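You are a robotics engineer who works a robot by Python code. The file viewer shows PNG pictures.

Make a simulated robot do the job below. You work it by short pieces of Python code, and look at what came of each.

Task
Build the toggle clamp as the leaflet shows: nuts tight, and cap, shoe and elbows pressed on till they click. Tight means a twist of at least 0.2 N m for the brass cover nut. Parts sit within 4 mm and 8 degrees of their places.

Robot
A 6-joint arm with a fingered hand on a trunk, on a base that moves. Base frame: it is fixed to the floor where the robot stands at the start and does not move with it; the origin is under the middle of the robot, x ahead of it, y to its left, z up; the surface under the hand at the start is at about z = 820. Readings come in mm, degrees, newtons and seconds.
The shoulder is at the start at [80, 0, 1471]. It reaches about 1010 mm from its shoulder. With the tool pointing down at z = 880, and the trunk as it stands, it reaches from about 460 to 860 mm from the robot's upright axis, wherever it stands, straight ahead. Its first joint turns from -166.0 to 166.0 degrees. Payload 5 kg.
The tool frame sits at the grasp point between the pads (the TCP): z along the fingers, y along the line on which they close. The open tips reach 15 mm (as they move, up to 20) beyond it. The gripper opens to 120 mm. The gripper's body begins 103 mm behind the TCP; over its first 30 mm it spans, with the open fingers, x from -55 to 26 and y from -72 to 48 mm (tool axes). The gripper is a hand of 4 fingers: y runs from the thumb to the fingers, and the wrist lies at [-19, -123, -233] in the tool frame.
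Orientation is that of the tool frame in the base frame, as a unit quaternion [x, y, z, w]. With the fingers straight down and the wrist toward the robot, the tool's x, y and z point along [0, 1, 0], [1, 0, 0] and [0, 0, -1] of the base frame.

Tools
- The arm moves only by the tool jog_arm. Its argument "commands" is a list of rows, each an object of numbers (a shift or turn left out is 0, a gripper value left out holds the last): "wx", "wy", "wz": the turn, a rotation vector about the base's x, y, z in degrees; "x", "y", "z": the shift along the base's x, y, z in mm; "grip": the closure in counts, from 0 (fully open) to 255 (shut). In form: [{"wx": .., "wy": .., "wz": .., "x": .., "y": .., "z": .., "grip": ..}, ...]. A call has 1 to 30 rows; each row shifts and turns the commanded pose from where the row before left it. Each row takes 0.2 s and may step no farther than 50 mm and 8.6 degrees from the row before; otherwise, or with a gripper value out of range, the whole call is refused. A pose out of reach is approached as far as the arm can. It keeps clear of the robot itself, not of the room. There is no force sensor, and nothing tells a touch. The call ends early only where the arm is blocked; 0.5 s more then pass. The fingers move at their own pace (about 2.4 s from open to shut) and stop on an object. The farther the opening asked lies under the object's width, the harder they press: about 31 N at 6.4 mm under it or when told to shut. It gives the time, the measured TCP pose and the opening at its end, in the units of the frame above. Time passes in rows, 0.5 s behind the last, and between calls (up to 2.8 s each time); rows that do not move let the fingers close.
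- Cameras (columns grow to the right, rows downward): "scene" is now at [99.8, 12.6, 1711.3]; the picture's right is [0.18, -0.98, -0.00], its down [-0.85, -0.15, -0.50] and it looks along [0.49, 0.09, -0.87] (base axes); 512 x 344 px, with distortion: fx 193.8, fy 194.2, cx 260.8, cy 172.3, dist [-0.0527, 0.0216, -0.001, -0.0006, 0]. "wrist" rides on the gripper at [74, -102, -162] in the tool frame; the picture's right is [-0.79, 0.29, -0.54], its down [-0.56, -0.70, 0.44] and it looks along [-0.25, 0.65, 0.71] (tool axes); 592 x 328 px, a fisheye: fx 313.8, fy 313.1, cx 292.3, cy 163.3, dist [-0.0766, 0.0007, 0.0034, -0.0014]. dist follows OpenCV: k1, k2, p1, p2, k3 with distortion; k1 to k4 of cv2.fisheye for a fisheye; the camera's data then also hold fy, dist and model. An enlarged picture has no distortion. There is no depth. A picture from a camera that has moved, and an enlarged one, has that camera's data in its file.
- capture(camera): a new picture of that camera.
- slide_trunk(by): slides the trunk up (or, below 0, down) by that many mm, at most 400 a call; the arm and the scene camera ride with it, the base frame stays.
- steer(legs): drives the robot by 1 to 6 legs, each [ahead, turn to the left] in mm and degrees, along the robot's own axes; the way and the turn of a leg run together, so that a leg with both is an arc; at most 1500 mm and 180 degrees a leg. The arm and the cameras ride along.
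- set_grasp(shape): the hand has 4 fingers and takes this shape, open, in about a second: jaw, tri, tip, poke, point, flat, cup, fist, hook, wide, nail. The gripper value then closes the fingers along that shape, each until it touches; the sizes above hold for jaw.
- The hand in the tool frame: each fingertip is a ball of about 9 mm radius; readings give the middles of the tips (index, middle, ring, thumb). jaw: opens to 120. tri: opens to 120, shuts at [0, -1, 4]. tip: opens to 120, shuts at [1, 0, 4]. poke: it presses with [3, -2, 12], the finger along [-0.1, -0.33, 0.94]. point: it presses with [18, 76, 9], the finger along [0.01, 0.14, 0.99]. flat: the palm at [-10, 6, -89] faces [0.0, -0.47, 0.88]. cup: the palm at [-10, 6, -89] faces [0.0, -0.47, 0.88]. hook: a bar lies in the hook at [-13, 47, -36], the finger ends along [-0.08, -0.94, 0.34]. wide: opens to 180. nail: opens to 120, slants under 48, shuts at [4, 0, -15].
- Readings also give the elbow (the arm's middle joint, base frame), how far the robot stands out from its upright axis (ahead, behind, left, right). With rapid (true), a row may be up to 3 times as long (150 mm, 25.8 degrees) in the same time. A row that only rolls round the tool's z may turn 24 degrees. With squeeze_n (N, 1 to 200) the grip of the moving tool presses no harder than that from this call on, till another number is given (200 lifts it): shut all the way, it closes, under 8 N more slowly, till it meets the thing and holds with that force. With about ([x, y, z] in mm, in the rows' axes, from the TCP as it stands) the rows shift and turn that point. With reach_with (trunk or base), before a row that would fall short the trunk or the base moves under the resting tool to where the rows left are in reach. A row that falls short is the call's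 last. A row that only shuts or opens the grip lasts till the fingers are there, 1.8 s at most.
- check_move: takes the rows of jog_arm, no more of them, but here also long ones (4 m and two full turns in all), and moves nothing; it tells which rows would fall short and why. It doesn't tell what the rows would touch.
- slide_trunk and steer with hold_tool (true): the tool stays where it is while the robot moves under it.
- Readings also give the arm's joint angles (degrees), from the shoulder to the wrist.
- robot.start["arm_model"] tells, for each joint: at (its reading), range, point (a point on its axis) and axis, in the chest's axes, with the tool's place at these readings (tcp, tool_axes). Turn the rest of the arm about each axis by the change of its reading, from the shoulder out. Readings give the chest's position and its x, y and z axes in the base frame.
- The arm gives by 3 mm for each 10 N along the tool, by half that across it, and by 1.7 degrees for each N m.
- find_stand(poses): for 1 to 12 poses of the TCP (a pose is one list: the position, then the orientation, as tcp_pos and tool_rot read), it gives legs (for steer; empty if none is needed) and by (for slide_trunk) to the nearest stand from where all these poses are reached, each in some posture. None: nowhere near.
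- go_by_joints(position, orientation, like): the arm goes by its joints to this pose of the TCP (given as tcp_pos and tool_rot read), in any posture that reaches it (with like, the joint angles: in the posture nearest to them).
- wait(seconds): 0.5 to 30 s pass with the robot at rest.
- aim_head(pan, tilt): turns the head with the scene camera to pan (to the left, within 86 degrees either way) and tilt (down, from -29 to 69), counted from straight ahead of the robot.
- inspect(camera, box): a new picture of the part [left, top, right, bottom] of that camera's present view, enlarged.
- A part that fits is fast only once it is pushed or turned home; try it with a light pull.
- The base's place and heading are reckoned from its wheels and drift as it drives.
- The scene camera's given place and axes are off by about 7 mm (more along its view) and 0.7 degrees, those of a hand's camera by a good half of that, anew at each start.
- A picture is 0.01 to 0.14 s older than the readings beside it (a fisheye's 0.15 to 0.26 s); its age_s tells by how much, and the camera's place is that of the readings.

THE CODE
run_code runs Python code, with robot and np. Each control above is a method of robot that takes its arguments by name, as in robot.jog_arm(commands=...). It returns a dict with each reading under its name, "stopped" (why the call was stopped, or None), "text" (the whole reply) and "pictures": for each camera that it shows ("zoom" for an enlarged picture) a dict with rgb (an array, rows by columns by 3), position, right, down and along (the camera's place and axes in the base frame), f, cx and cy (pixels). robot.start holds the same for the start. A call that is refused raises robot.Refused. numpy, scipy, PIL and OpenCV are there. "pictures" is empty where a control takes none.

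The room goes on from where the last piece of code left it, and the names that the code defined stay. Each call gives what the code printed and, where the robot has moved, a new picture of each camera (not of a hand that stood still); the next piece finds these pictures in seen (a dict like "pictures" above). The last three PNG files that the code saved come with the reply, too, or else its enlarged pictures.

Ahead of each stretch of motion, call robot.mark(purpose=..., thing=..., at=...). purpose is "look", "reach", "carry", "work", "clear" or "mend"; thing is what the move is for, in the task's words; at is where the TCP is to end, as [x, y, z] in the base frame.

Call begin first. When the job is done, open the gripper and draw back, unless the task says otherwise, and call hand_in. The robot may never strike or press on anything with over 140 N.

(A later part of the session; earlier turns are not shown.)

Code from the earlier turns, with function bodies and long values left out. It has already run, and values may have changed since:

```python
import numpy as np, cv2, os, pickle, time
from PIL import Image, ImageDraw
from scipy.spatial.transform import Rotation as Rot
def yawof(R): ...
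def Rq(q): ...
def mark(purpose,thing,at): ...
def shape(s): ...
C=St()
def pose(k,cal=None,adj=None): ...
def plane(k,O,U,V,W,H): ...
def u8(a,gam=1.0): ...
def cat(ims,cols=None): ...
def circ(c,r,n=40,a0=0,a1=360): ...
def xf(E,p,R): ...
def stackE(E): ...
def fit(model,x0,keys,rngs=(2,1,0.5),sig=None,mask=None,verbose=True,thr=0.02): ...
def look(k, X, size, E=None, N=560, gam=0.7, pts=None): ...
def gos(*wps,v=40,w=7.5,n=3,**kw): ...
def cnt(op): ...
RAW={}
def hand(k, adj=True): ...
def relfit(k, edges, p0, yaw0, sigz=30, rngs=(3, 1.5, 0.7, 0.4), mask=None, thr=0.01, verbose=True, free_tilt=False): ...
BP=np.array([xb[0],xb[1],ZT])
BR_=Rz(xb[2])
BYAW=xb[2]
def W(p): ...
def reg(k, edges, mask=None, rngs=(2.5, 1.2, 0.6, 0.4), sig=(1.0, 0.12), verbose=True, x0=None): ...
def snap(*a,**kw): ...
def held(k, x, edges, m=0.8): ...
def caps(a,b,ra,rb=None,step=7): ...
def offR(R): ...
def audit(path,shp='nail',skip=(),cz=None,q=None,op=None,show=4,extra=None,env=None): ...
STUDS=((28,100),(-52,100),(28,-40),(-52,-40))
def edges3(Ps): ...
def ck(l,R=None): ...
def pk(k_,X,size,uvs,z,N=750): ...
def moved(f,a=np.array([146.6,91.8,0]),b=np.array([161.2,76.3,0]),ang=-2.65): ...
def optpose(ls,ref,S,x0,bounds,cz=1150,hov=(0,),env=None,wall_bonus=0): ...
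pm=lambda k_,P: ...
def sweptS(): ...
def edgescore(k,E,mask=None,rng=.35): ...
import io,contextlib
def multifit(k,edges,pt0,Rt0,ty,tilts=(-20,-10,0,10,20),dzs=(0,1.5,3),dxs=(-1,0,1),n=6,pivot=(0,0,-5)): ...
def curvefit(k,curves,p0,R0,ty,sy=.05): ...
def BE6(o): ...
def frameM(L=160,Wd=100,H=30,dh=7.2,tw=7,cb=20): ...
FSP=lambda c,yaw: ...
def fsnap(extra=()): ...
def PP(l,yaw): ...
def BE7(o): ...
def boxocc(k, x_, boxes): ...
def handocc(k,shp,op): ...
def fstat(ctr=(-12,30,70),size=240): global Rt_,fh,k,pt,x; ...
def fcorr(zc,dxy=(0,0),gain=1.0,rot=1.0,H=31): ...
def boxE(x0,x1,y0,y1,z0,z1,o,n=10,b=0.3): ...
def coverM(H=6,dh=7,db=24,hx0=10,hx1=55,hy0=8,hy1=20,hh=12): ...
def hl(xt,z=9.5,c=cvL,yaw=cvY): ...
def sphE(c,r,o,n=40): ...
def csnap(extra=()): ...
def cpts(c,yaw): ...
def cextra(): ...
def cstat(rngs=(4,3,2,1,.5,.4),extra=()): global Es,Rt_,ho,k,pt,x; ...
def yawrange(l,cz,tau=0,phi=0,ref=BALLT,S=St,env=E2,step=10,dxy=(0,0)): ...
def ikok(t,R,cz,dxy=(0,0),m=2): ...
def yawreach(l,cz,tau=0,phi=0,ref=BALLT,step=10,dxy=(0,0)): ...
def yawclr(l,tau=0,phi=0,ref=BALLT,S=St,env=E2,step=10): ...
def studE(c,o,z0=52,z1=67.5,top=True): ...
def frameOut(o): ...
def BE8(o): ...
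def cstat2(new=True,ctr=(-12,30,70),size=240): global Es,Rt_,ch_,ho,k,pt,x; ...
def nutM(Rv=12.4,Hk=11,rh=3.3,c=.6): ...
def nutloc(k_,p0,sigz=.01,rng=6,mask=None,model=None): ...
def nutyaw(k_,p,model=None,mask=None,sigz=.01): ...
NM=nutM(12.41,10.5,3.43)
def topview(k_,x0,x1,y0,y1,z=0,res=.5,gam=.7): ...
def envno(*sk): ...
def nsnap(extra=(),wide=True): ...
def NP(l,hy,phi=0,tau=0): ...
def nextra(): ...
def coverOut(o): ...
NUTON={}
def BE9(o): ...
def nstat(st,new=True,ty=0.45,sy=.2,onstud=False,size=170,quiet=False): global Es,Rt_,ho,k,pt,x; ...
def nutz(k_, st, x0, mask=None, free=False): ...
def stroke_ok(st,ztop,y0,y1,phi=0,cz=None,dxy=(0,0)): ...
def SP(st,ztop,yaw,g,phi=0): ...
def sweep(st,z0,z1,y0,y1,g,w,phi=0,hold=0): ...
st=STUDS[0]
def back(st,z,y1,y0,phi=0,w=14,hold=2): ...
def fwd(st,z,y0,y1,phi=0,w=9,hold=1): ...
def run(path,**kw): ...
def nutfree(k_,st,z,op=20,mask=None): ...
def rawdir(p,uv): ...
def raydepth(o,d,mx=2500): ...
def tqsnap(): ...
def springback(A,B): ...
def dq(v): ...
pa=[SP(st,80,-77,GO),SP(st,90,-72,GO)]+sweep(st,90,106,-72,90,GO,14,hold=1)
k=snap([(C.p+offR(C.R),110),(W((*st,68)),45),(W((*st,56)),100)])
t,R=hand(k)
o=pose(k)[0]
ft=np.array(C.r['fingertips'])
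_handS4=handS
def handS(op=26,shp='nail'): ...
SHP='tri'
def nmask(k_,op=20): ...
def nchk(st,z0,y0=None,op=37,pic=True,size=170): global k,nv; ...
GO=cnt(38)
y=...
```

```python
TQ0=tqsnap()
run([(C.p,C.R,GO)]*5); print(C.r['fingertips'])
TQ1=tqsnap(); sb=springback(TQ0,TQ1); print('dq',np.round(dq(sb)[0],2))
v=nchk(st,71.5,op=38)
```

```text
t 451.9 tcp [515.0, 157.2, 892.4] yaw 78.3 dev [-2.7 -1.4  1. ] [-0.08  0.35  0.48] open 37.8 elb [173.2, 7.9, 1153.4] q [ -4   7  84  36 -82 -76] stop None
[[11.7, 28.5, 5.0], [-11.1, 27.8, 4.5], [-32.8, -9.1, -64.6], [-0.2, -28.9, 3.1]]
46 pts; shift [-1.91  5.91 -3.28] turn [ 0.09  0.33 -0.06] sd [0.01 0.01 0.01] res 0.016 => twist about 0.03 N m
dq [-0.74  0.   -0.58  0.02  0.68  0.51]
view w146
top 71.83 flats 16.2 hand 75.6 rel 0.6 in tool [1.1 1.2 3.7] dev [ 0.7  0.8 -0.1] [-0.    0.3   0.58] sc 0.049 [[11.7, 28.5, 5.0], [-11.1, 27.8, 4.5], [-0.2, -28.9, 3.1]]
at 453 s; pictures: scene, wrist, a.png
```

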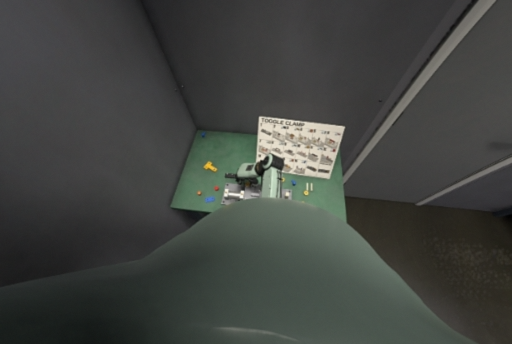

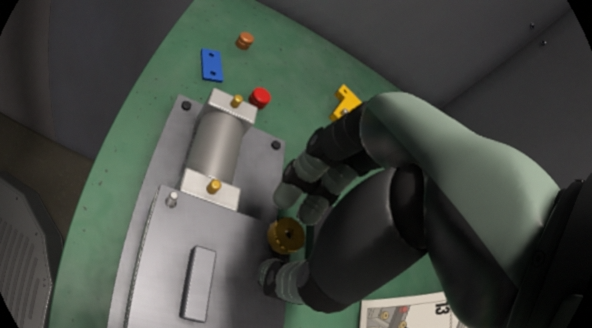

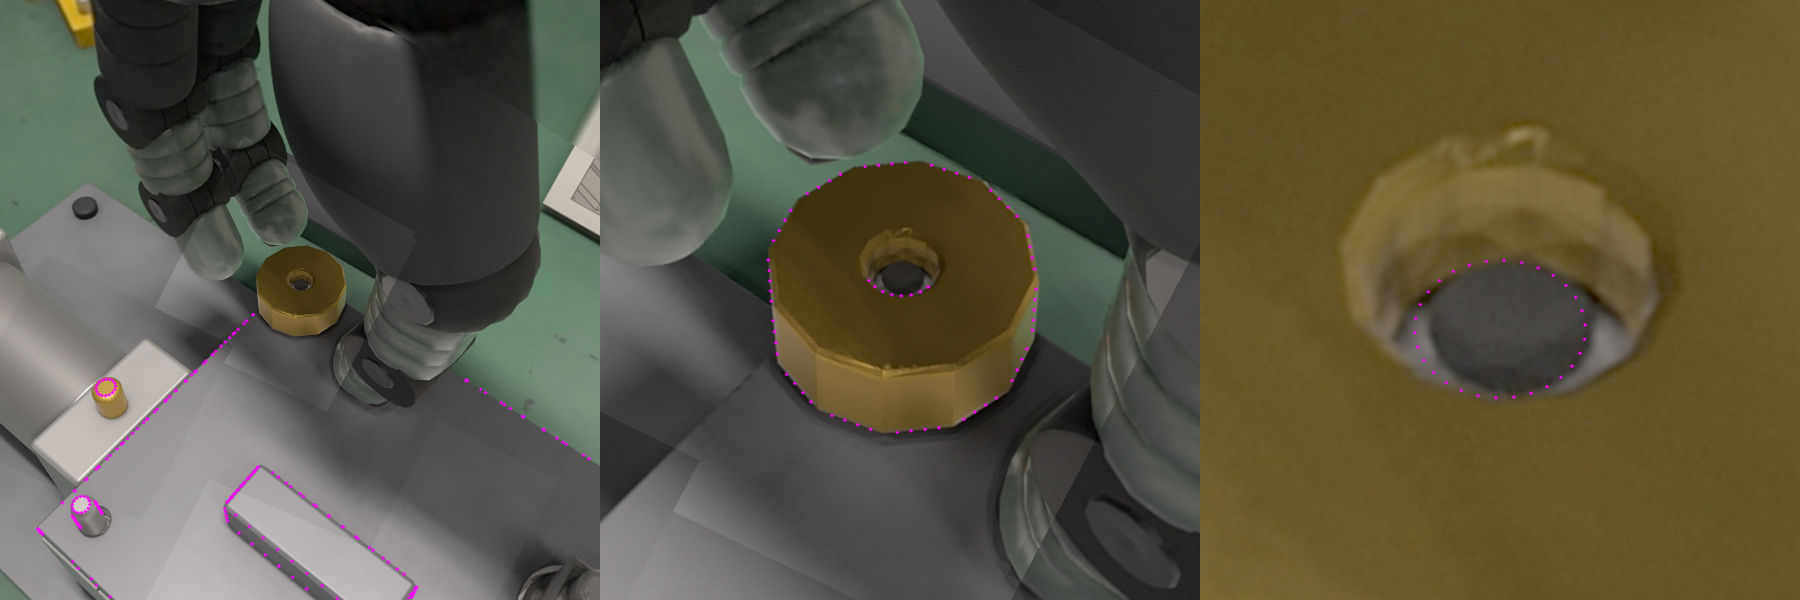

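```python
GT=cnt(14.5)
run([(C.p,C.R,GT)]*4,squeeze_n=200); v=nchk(st,71.5,op=18)
```

```text
t 455.3 tcp [515.8, 158.1, 892.2] yaw 78.2 dev [-1.9 -0.5  0.8] [0.04 0.34 0.37] open 12.5 elb [173.2, 7.9, 1153.4] q [ -4   8  84  36 -82 -76] stop None
view w147
top 72.37 flats 20.4 hand 75.3 rel 5.1 in tool [3.8 1.2 3.8] dev [3.3 0.3 0.5] [0.11 0.21 0.34] sc 0.052 [[12.5, 15.0, 5.2], [-12.7, 13.4, 4.2], [-1.3, -15.6, 3.4]]
at 455 s; pictures: scene, wrist, a.png
```

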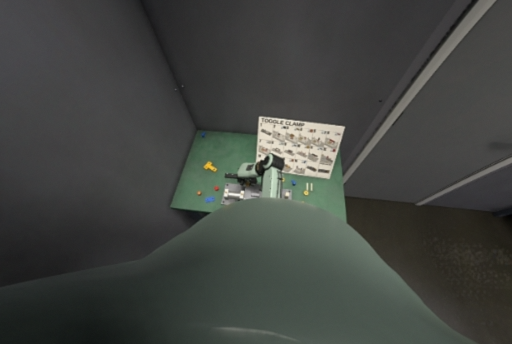

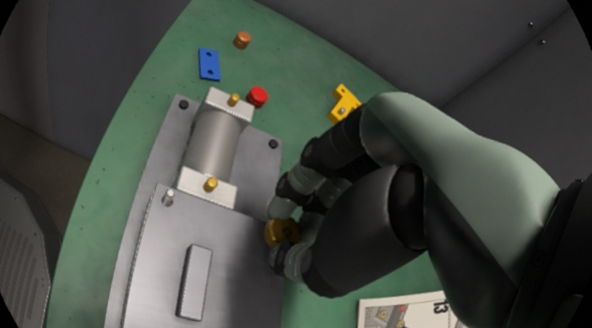

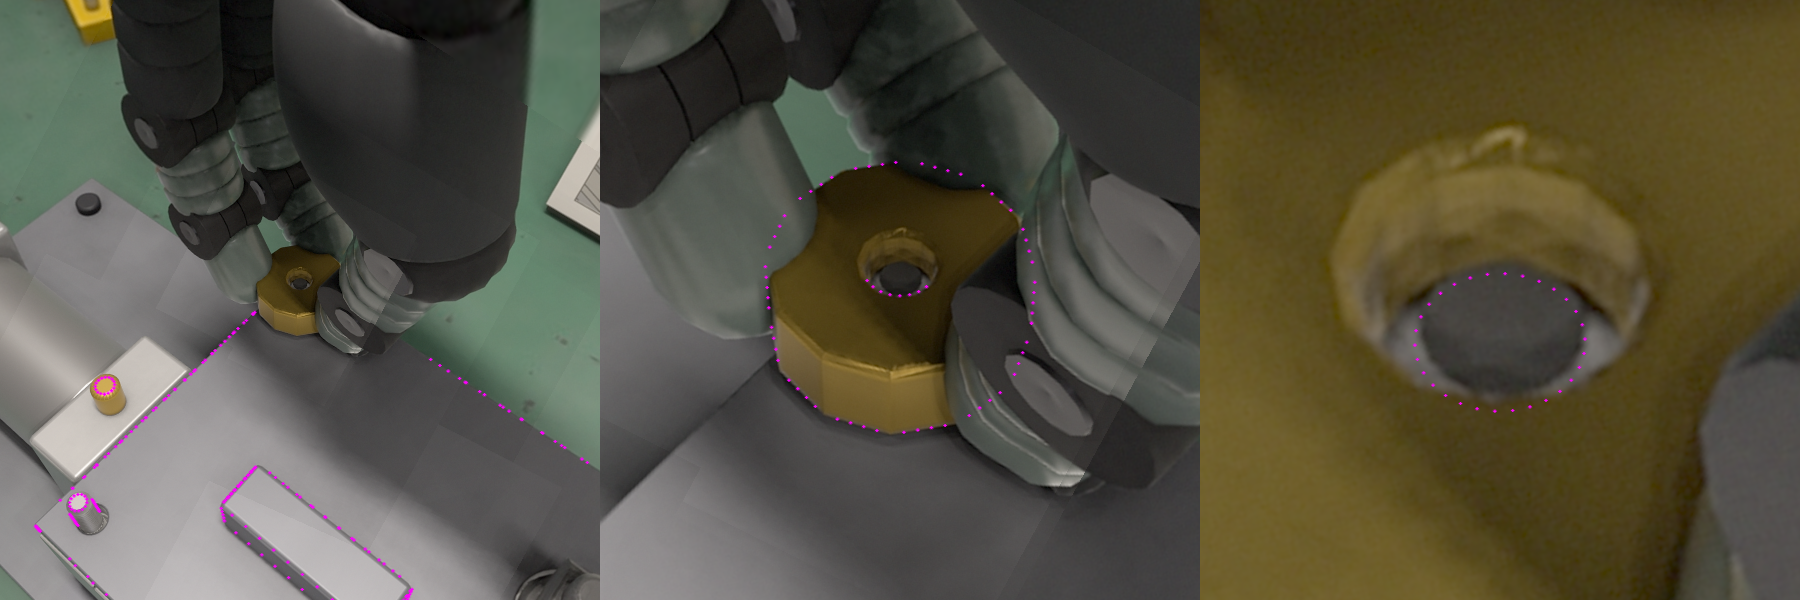

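```python
y=75
for i in range(2):
    run([SP(st,71.5,y-a,GT) for a in (3,6,8,8,8)],quiet=True); y-=8; v=nchk(st,71.5,op=18); print('   ',C.r['opening'],np.array(C.r['tcp_pos'])-C.p)
```

```text
view w148
top 72.57 flats 25.5 hand 67.3 rel -11.8 in tool [1.  1.3 4.2] dev [0.6 0.8 1.2] [0.01 0.49 0.26] sc 0.051 [[12.2, 15.6, 4.6], [-12.2, 16.9, 5.9], [-0.1, -18.2, 4.1]]
    13.5 [-2.58  0.02  2.05]
view w149
top 72.60 flats 24.1 hand 59.3 rel -5.2 in tool [1.1 1.9 4.1] dev [0.2 0.3 1.1] [0.31 0.57 0.35] sc 0.053 [[12.2, 15.6, 4.6], [-10.7, 17.3, 5.1], [0.5, -17.4, 4.4]]
    12.6 [-3.68 -1.28  1.65]
at 459 s; pictures: scene, wrist, a.png
```

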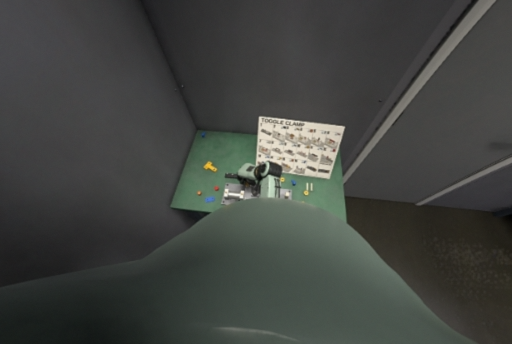

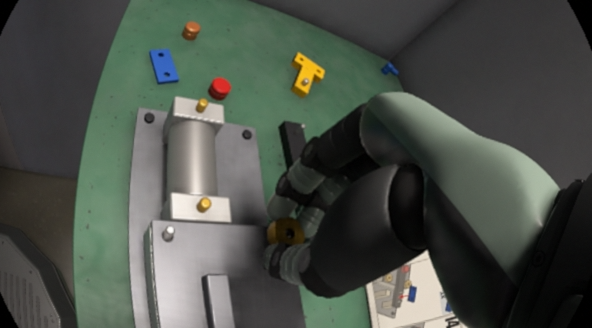

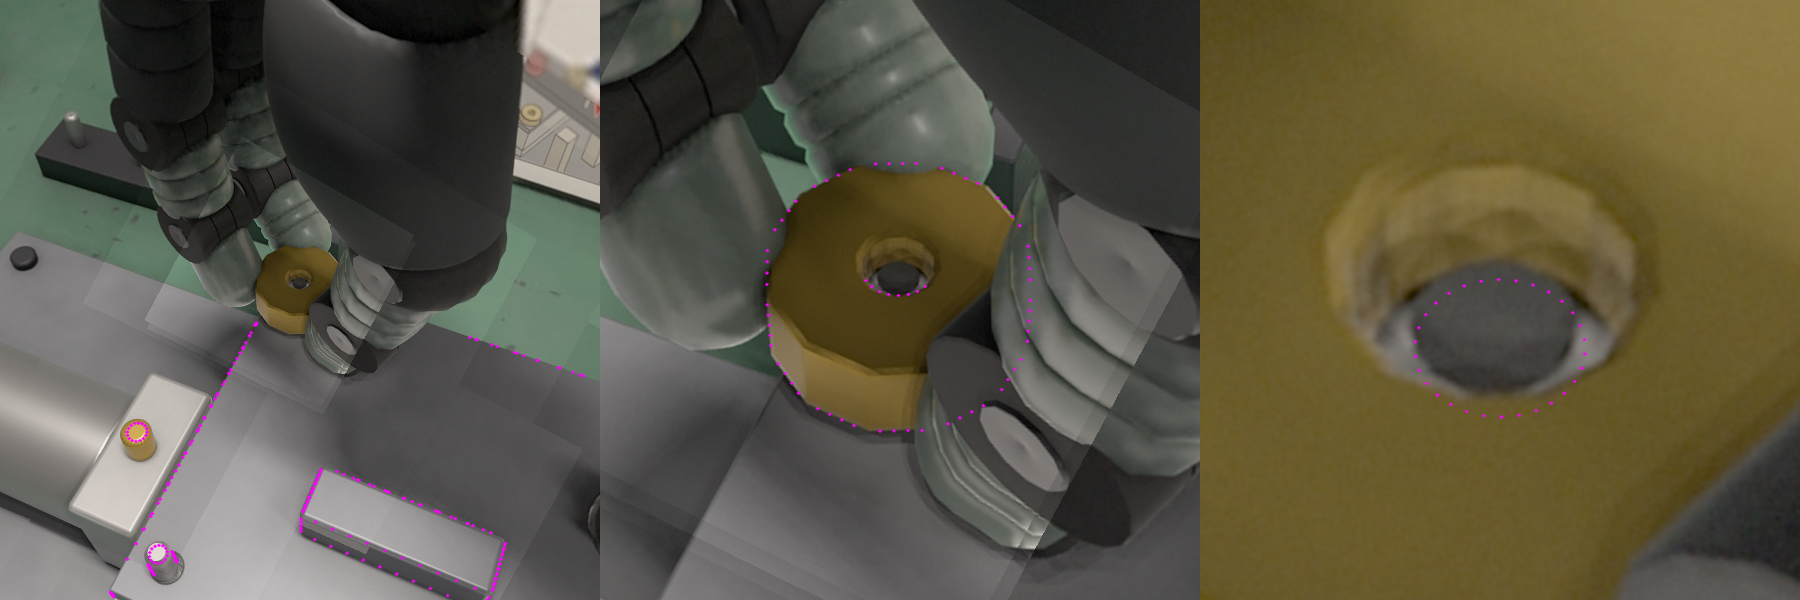

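```python
for i in range(2):
    run([SP(st,71.5,y-a,GT) for a in (4,8,10,10,10)],quiet=True); y-=10; v=nchk(st,71.5,op=18); print('   ',C.r['opening'],np.array(C.r['tcp_pos'])-C.p)
```

```text
view w150
top 72.64 flats 25.6 hand 49.5 rel 6.1 in tool [1.  1.7 5.2] dev [0.2 0.5 2.2] [0.77 0.3  0.54] sc 0.051 [[12.2, 15.6, 4.6], [-10.7, 17.3, 5.1], [0.8, -17.7, 3.8]]
    14.1 [-4.18 -0.68  1.25]
view w151
top 72.53 flats 25.4 hand 39.3 rel -13.9 in tool [2.  1.6 4.4] dev [ 0.9 -0.2  1.3] [0.34 0.32 0.26] sc 0.053 [[11.0, 16.4, 4.7], [-10.5, 16.1, 4.5], [0.4, -16.2, 2.8]]
    14.5 [-3.58 -1.08  0.75]
at 463 s; pictures: scene, wrist, a.png
```

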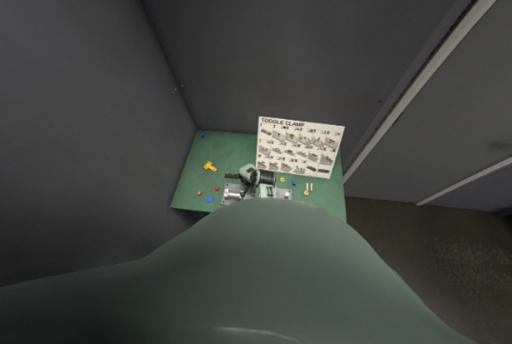

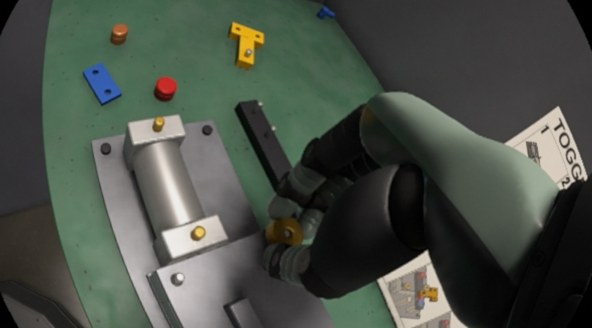

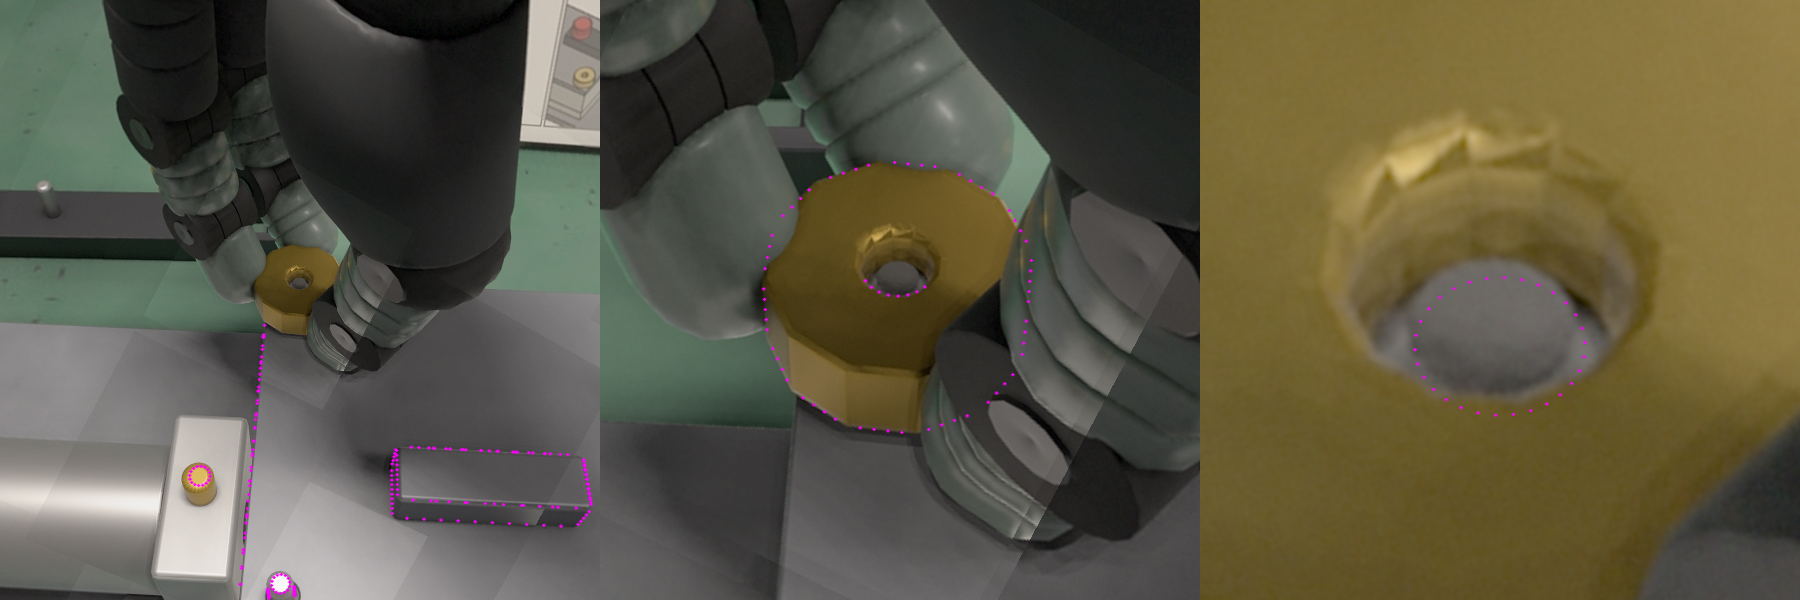

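```python
def depthfit(k_,st,z0,yaw0,op=37,shp='tip',pic=False):
    ho_=handocc(k_,shp,op); t,R=hand(k_); o=pose(k_)[0]
    cs=[t+R@np.array(c_) for c_ in ([(1,op/2+9,9.7)] if shp=='tip' else [(11.5,op/2+9,10),(-10.5,op/2+9,10)])]
    nm=lambda kk,P: ho_(kk,P)&np.all([np.linalg.norm(P-c_,axis=1)>12 for c_ in cs],axis=0)
    x_,xt,E=relfit(k_,NM,W((*st,z0)),yaw0+BYAW,sigz=.001,rngs=(1,.5,.3,.2,.2),mask=nm,verbose=False)
    a=np.degrees(np.arctan2(o[1]-x_[1],o[0]-x_[0]))
    def m(v,kk): return [circ(x_[:3]-[0,0,v[0]],2.0,24,a+125,a+235)]
    v=fit(m,[z0-69.2],[k_],rngs=(.6,.3,.2,.15),sig=[3],thr=.004,verbose=False)
    return v[0],(x_[3]-BYAW-15)%30,look(k_,x_[:3]-[0,0,1.5],12,m(v,k_),N=300,gam=.5)
ims=[]
for kk,z0,fl,op,shp,ang in (('w124',75.05,9.9,37,'tip',258),('w127',74.3,.9,37,'tip',537),('w128',73.6,2.3,37,'tip',806),('w129',72.8,.9,37,'tip',1077),('w132',72.1,3.3,37,'tip',1345),('w133',72,15.6,18,'tip',1392),('w134',71.8,27.6,18,'tip',1440),('w135',71.7,12.2,18,'tip',1486),('w136',71.6,2.7,15,'tip',1525),('w137',71.6,20.1,15,'tip',1538),('w139',71.5,.7,35,'tip',1557),('w141',71.5,1.3,40,'tri',1557),('w142',71.5,1.7,38,'tri',1557),('w146',71.5,16.2,38,'tri',0),('w148',71.5,25.5,14,'tri',0),('w149',71.5,24.1,14,'tri',0),('w150',71.5,25.6,14,'tri',0),('w151',71.5,25.4,14,'tri',0)):
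    d,f_,im=depthfit(kk,st,z0,fl+15,op,shp); ims.append(im); print(kk,ang,'depth %.2f flats %.1f'%(d,f_),'sum %.2f'%(d+ang/360))
cat(ims,6).save('a.png')
```

```text
w124 258 depth 6.14 flats 9.8 sum 6.85
w127 537 depth 5.31 flats 1.3 sum 6.80
w128 806 depth 4.60 flats 2.5 sum 6.84
w129 1077 depth 3.86 flats 0.8 sum 6.85
w132 1345 depth 3.07 flats 3.4 sum 6.81
w133 1392 depth 2.98 flats 15.9 sum 6.85
w134 1440 depth 2.84 flats 27.8 sum 6.84
w135 1486 depth 2.66 flats 13.0 sum 6.78
w136 1525 depth 2.62 flats 1.6 sum 6.86
w137 1538 depth 2.58 flats 19.5 sum 6.85
w139 1557 depth 2.63 flats 0.4 sum 6.96
w141 1557 depth 2.81 flats 1.2 sum 7.13
w142 1557 depth 2.57 flats 1.8 sum 6.89
w146 0 depth 2.57 flats 15.9 sum 2.57
w148 0 depth 2.71 flats 26.6 sum 2.71
w149 0 depth 2.62 flats 25.7 sum 2.62
w150 0 depth 2.56 flats 25.6 sum 2.56
w151 0 depth 2.56 flats 26.7 sum 2.56
at 463 s; pictures: a.png
```

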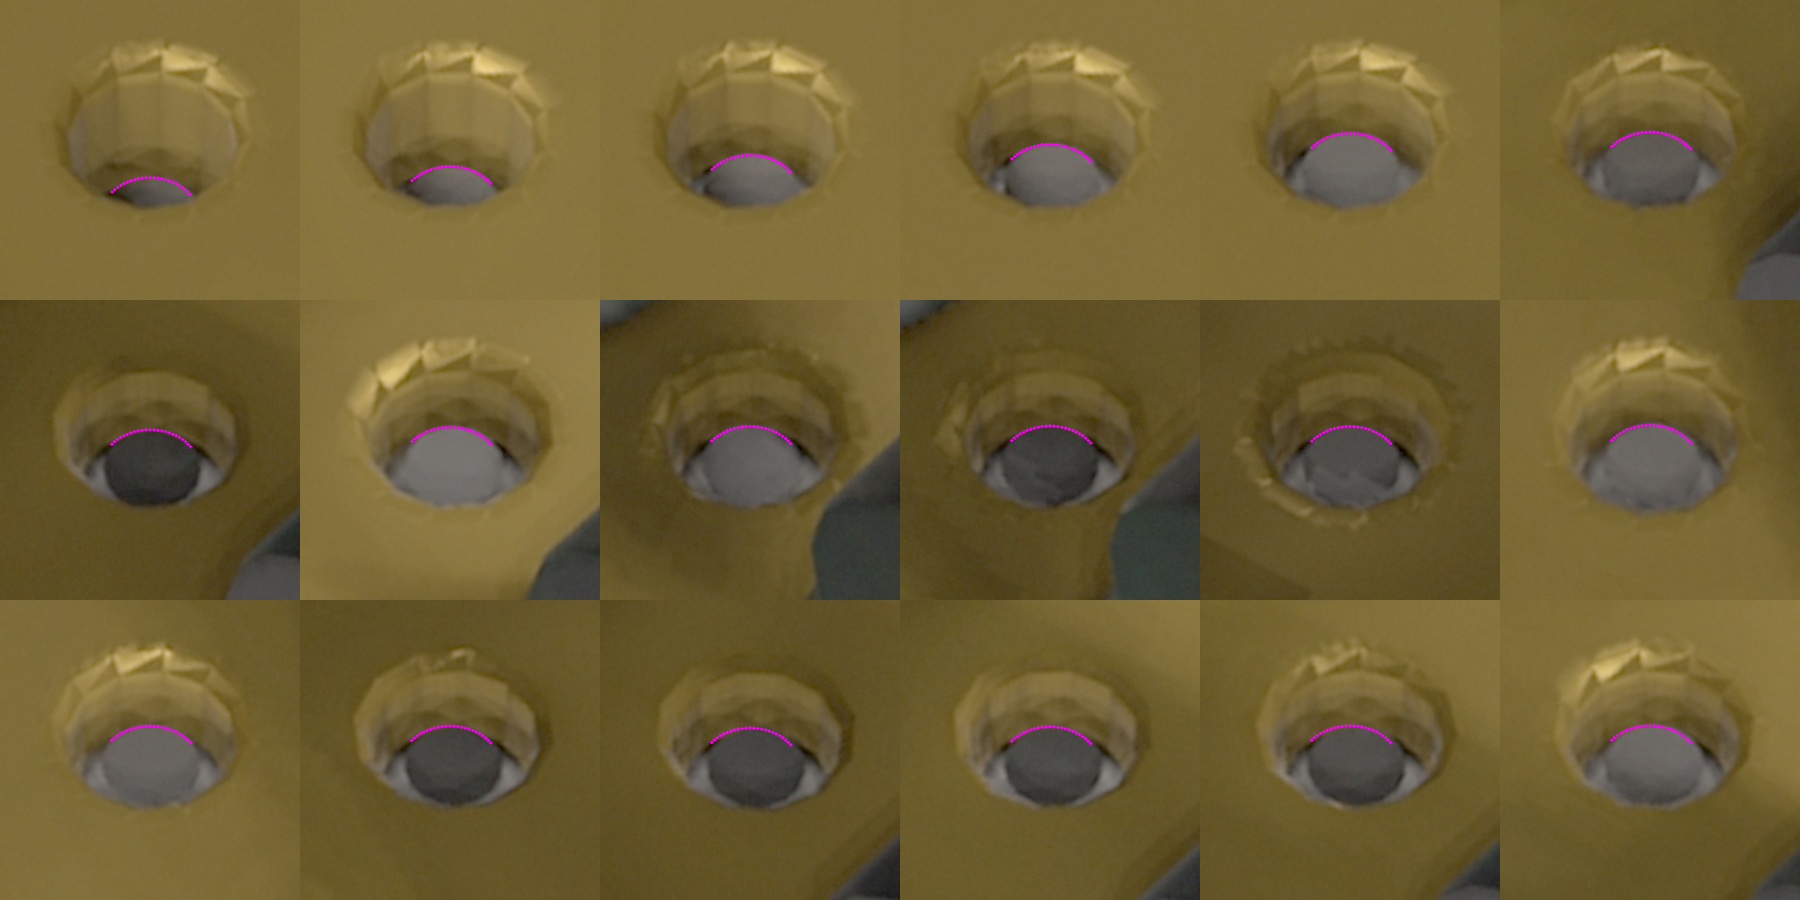

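```python
TQ0=tqsnap()
run([(C.p,C.R,GO)]*4); print(C.r['fingertips'])
TQ1=tqsnap(); sb=springback(TQ0,TQ1); print('dq',np.round(dq(sb)[0],2))
v=nchk(st,71.5,op=38); print(depthfit(k,st,71.5,v[3]-BYAW,38,'tri')[:2])
```

```text
t 464.3 tcp [513.8, 158.2, 892.3] yaw 42.2 dev [-2.9 -0.6  0.9] [0.05 0.1  0.44] open 35.1 elb [102.0, 4.2, 1141.6] q [-10  -3  96  21 -63 -37] stop None
[[10.8, 27.1, 4.9], [-10.7, 27.6, 5.5], [-33.5, -8.2, -64.9], [-0.1, -28.3, 4.2]]
79 pts; shift [-1.17  0.22 -0.37] turn [-0.08 -0.12  0.07] sd [0.01 0.01 0.  ] res 0.004 => twist about -0.04 N m
dq [-0.11 -0.2   0.14 -0.1   0.16 -0.02]
view w152
top 72.31 flats 13.5 hand 39.4 rel 4.1 in tool [1.1 2.4 4. ] dev [-0.4 -0.   0.7] [0.2  0.21 0.36] sc 0.053 [[10.8, 27.1, 4.9], [-10.7, 27.6, 5.5], [-0.1, -28.3, 4.2]]
(np.float64(2.623043575721389), np.float64(13.594736403097798))
at 470 s; pictures: scene, wrist, a.png
```

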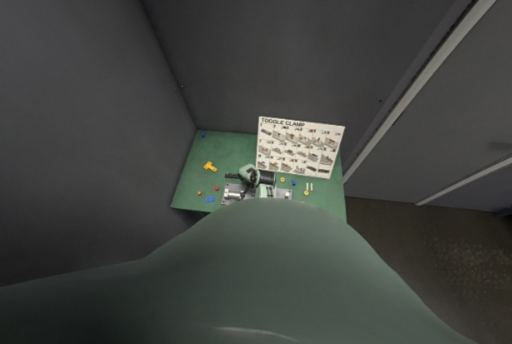

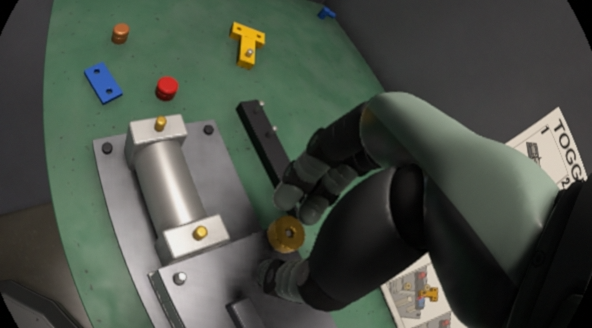

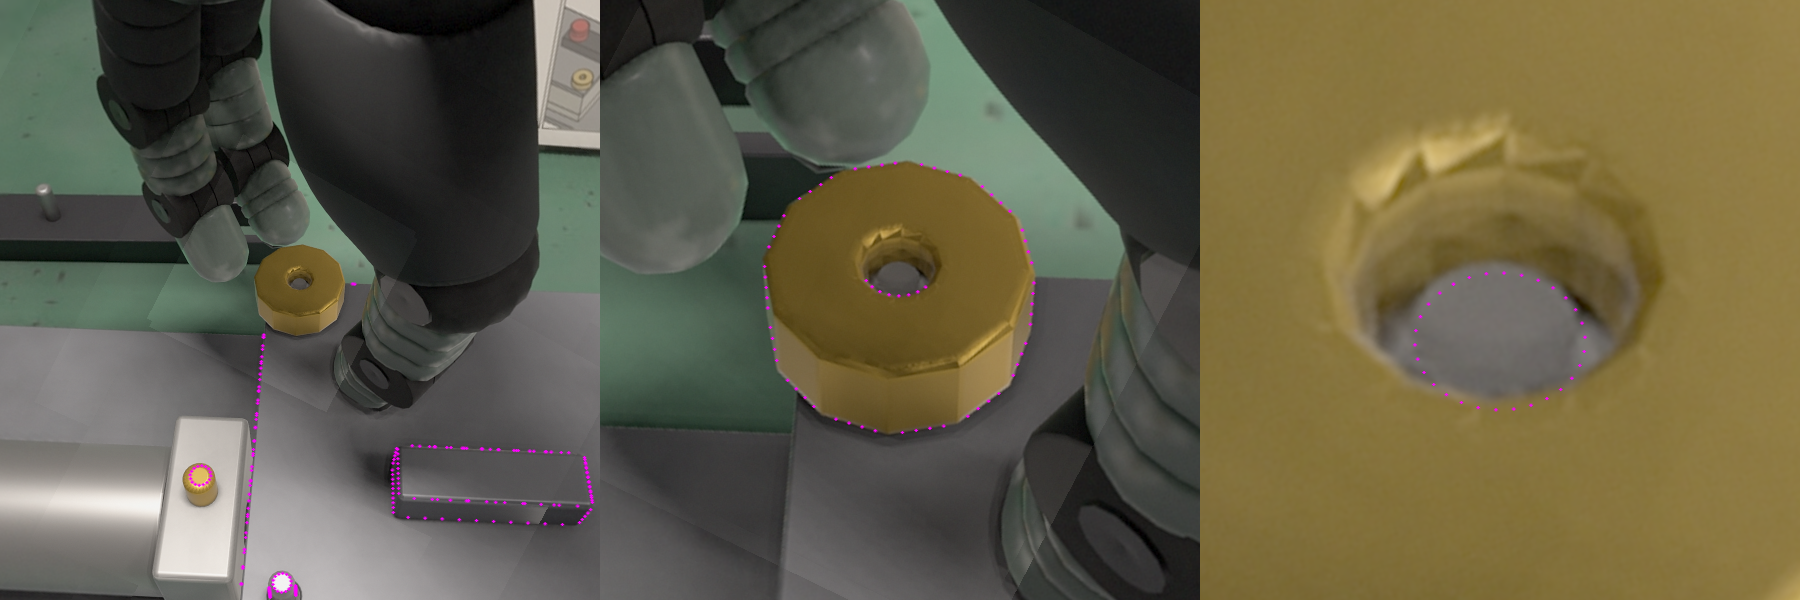

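```python
now=robot.capture(camera='wrist')['pictures']['wrist']
def crop(p,c=(286,235),h=30,s=9): return cv2.resize(u8(p['rgb'][c[1]-h:c[1]+h,c[0]-h:c[0]+h].astype(float)/255 if False else p['rgb'][c[1]-h:c[1]+h,c[0]-h:c[0]+h],1) if False else p['rgb'][c[1]-h:c[1]+h,c[0]-h:c[0]+h],None,fx=s,fy=s,interpolation=cv2.INTER_CUBIC)
cat([crop(TQ0[0]),crop(TQ1[0]),crop(now)]).save('a.png')
print([z.get('age_s') for z in (TQ0[0],TQ1[0],now)])
r=robot.check_move(commands=[dict(z=1.0)]); print(r['text'][:300])
v=nchk(st,71.5,op=38,pic=False)
```

```text
[0.227, 0.251, 0.257]
every row is in reach
fingertips at the last pose, as now bent (base frame): [[526.0, 185.0, 887.0], [541.0, 168.0, 887.0], [530.0, 128.0, 958.0], [492.0, 139.0, 888.0]]
view w153
top 72.15 flats 13.7 hand 39.4 rel 4.4 in tool [1.1 2.4 4. ] dev [-0.4 -0.2  0.5] [0.18 0.24 0.36] sc 0.054 [[10.8, 27.1, 4.9], [-10.7, 27.6, 5.5], [-0.1, -28.3, 4.2]]
at 475 s; pictures: scene, wrist, a.png
```

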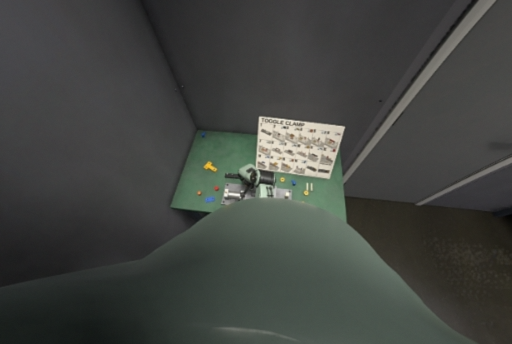

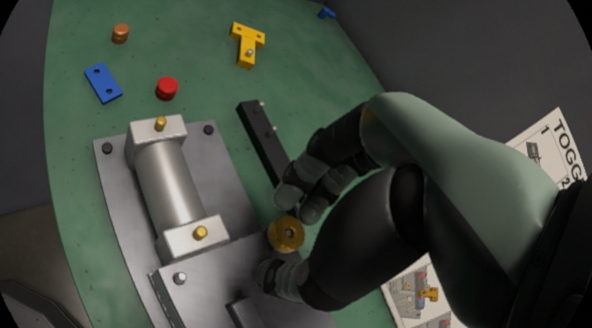

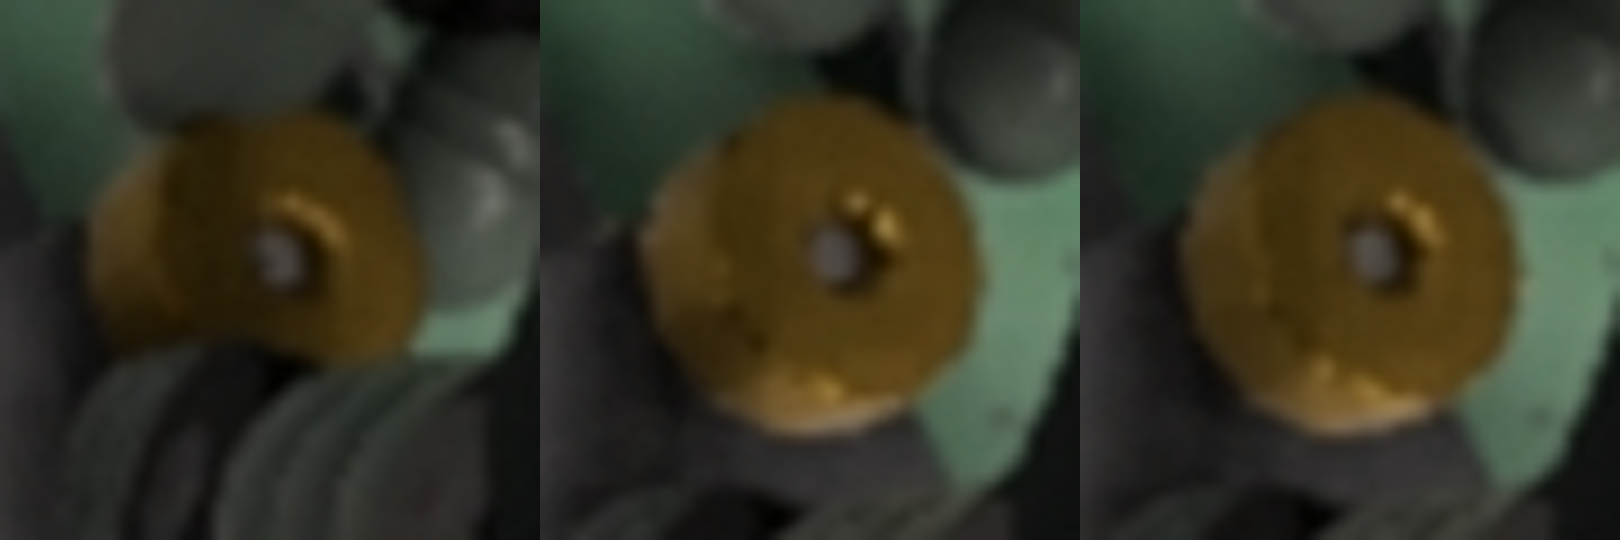

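```python
ims=[]
for i in range(6):
    r=robot.capture(camera='wrist'); RAW['wrist']=r['pictures']['wrist']
    kk=snap([(W((*st,67)),45)],wide=False); 
    x_,xt,E=nutyaw(kk,W((*st,72)),mask=nmask(kk,38)); print(r.get('t'),'flats %.1f'%((x_[3]-BYAW-15)%30),xt); ims.append(look(kk,x_[:3]-[0,0,5],36,None,N=400))
print(r['text'][:400]); cat(ims,3).save('a.png')
```

```text
view w154
None flats 13.3 [1.18 2.2  3.7 ]
view w155
None flats 13.7 [1.21 2.11 3.66]
view w156
None flats 13.2 [1.09 2.41 3.7 ]
view w157
None flats 13.8 [1.13 2.25 3.72]
view w158
None flats 13.9 [1.2  2.1  3.64]
view w159
None flats 13.9 [1.2  2.1  3.64]
taken
at 491 s; pictures: a.png
```

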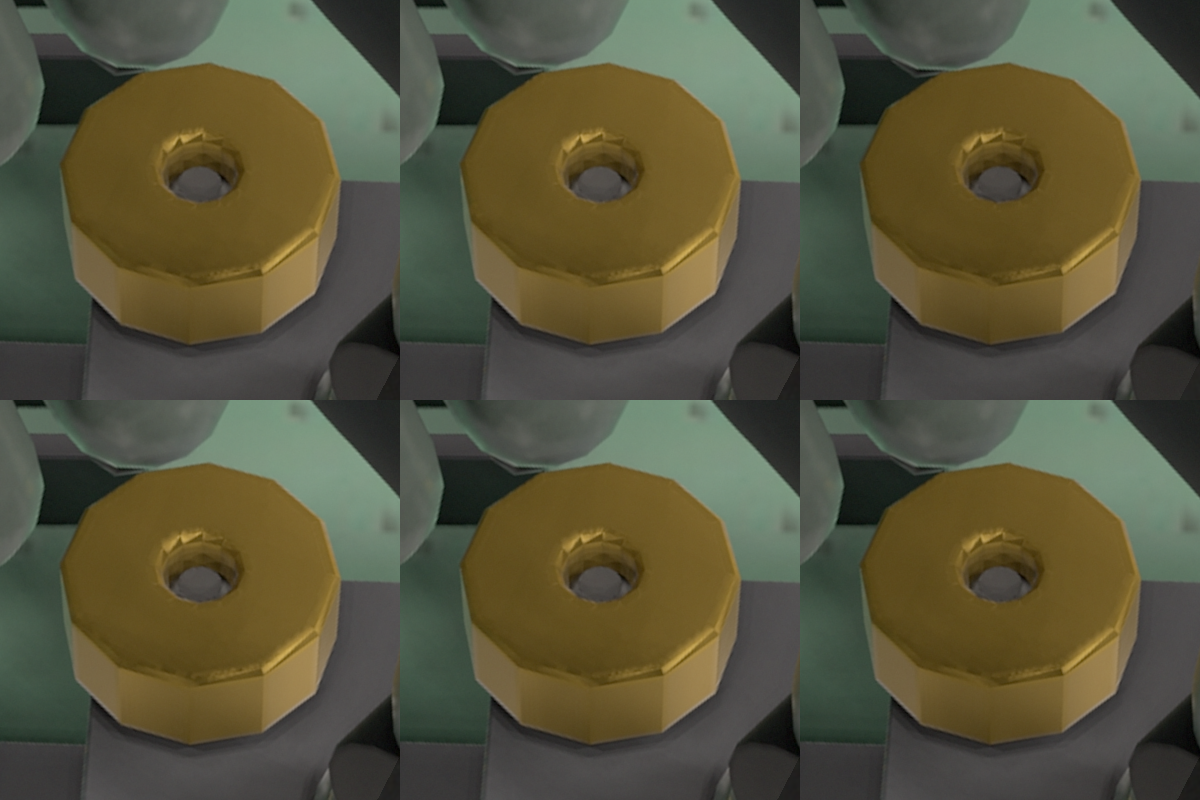

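```python
def nq(st,z=72,op=18,pic=True):
    # quick look at the nut only
    global k
    k=snap([(W((*st,z-5)),45),(W((*st,z-2)),22)],wide=False); nm=nmask(k,op)
    x_,xt,E=nutloc(k,W((*st,z)),rng=3,mask=nm); x_,xt,E=nutyaw(k,x_[:3],mask=nm); hy=yawof(hand(k)[1])-BYAW
    d,f_,im=depthfit(k,st,z,x_[3]-BYAW,op,SHP)
    print('flats %.1f hand %.1f depth %.2f tool'%((x_[3]-BYAW-15)%30,hy,d),np.round(xt,1),'open',C.r['opening'],[f_ for f_ in C.r['fingertips'] if f_[2]>-10])
    if pic: cat([look(k,x_[:3]-[0,0,5],56,E,N=600,gam=.55),im]).save('a.png')
    return x_
mark('work','brass cover nut',C.r['tcp_pos'])
pa=[(C.p,C.R,GT)]*3+sweep(st,71.5,71.5,39,-21,GT,12)
run(pa); x_=nq(st)
```

```text
t 494.2 tcp [513.0, 159.3, 893.3] yaw -18.1 dev [-2.8 -0.9  1.9] [ 0.2  -0.28  0.05] open 12.0 elb [94.8, 7.4, 1143.1] q [-30  -3  97 -29 -69  53] stop None
view w160
flats 6.0 hand -20.9 depth 2.60 tool [2.  2.1 4.9] open 12.0 [[11.8, 15.8, 4.8], [-11.3, 15.9, 5.7], [-0.2, -16.8, 3.8]]
at 494 s; pictures: scene, wrist, a.png
```

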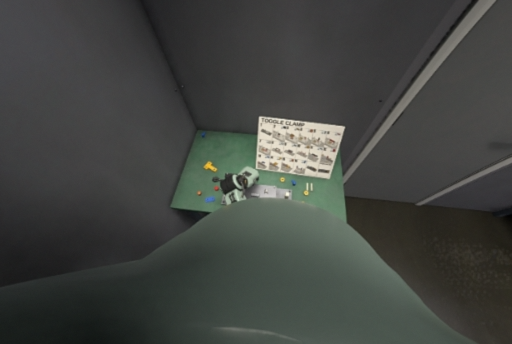

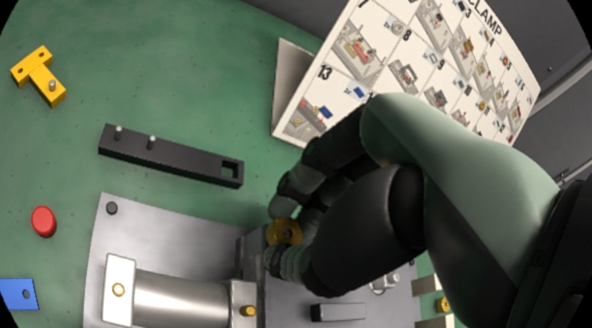

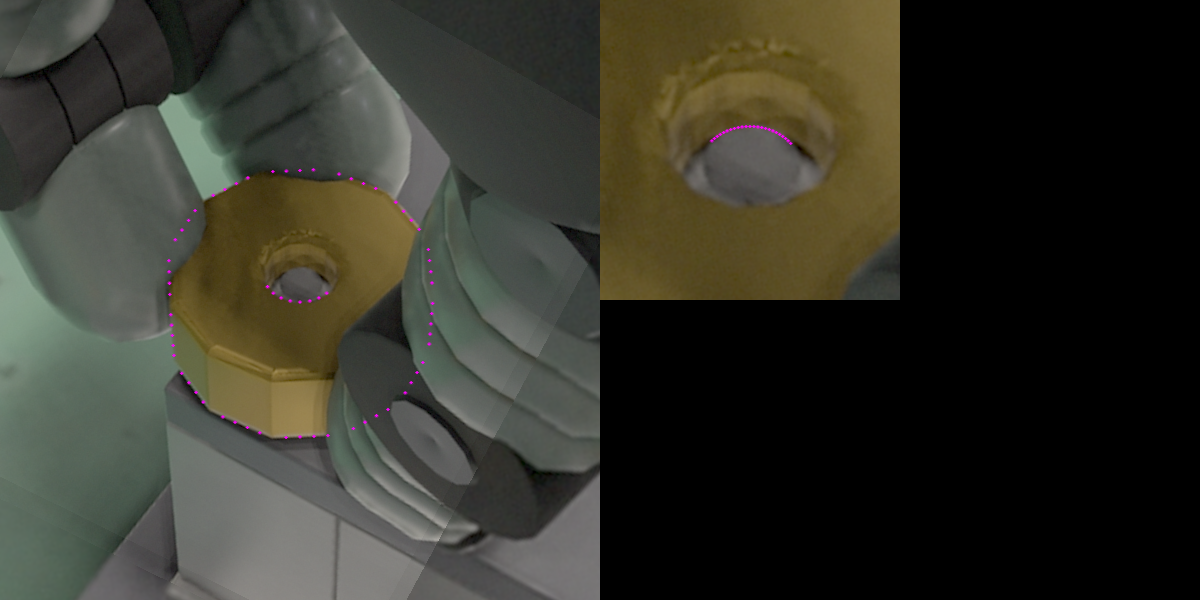

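```python
from scipy import ndimage as ndi
def nuttop(k_,st,z,fl,op,shp,N=420,size=27):
    ho_=handocc(k_,shp,op)
    x_,xt,E=relfit(k_,NM,W((*st,z)),fl+15+BYAW,sigz=.001,rngs=(1,.5,.3,.2,.2),mask=ho_,verbose=False)
    res=size/N; U=BR_@[0,-res,0]; V=BR_@[-res,0,0]; im,_=plane(k_,x_[:3]-(U+V)*(N-1)/2,U,V,N,N); g=np.asarray(im,float).sum(2)
    a=ndi.gaussian_filter(g,2.0); b=ndi.gaussian_filter(g,18); return (a-b)/(b+1e-3)
L=[('w124',75.05,9.9,37,'tip'),('w127',74.3,.9,37,'tip'),('w129',72.8,.9,37,'tip'),('w132',72.1,3.3,37,'tip'),('w142',71.7,1.7,38,'tri'),('w146',71.7,16.2,38,'tri'),('w152',71.7,13.5,38,'tri'),('w159',71.7,13.5,38,'tri')]
TP={a[0]:nuttop(a[0],st,*a[1:]) for a in L}
cat([np.clip(128+v_*2500,0,255).astype(np.uint8) for v_ in TP.values()],4).save('a.png')
```

```text
at 494 s; pictures: a.png
```

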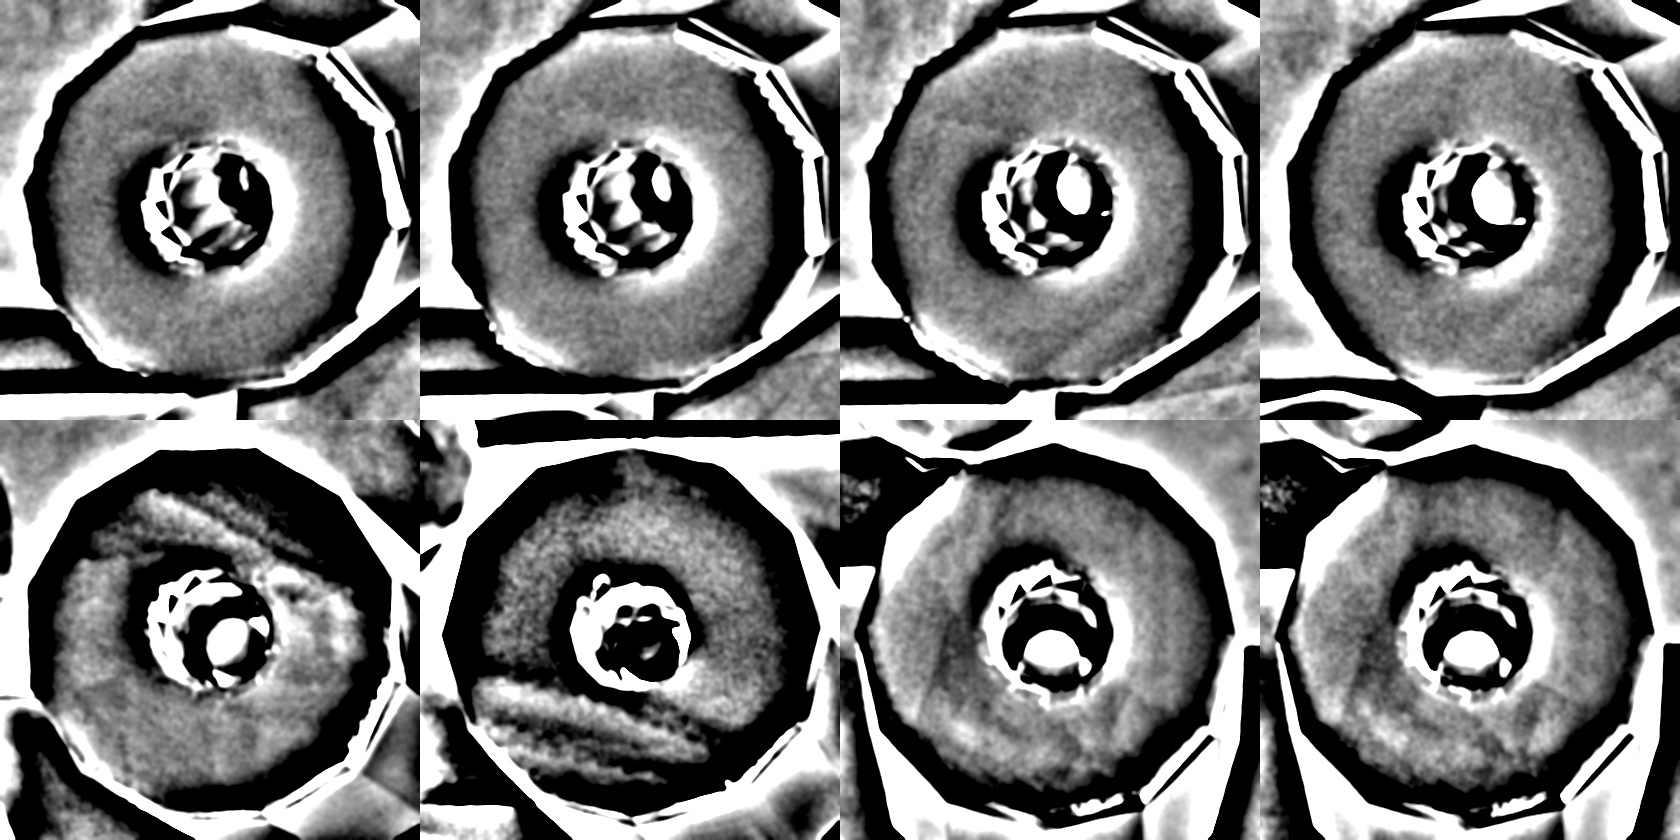

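```python
y=-21
for i in range(2):
    y-=20; r=run([SP(st,71.5,y,GT)]); print(r['fingertips'],np.degrees(Rot.from_matrix(Rq(r['tool_rot'])@C.R.T).as_rotvec())); x_=nq(st)
```

```text
t 495.2 tcp [512.0, 158.3, 891.3] yaw -38.2 dev [-3.9 -2.5 -0.1] [ 0.25 -0.52  0.04] open 15.0 elb [118.3, 26.9, 1144.3] q [-34   1  92 -36 -82  74] stop None
[[11.8, 18.0, 5.5], [-12.9, 15.4, 4.8], [-33.2, -6.4, -66.8], [-1.5, -16.8, 3.1]] [ 0.25 -0.52  0.04]
view w161
flats 3.8 hand -40.9 depth 2.73 tool [4.7 1.4 3.5] open 15.0 [[11.8, 18.0, 5.5], [-12.9, 15.4, 4.8], [-1.5, -16.8, 3.1]]
t 496.1 tcp [513.6, 161.0, 890.7] yaw -58.1 dev [-2.5 -0.3 -0.7] [ 0.2  -0.3   0.13] open 12.0 elb [155.5, 51.4, 1153.2] q [-36   8  84 -37 -94  92] stop None
[[12.2, 14.0, 5.4], [-12.4, 14.4, 3.4], [-32.8, -8.3, -70.5], [0.2, -16.3, 4.5]] [ 0.2  -0.3   0.13]
view w162
flats 5.8 hand -60.7 depth 3.12 tool [1.5 1.9 3.5] open 12.0 [[12.2, 14.0, 5.4], [-12.4, 14.4, 3.4], [0.2, -16.3, 4.5]]
at 496 s; pictures: scene, wrist, a.png
```

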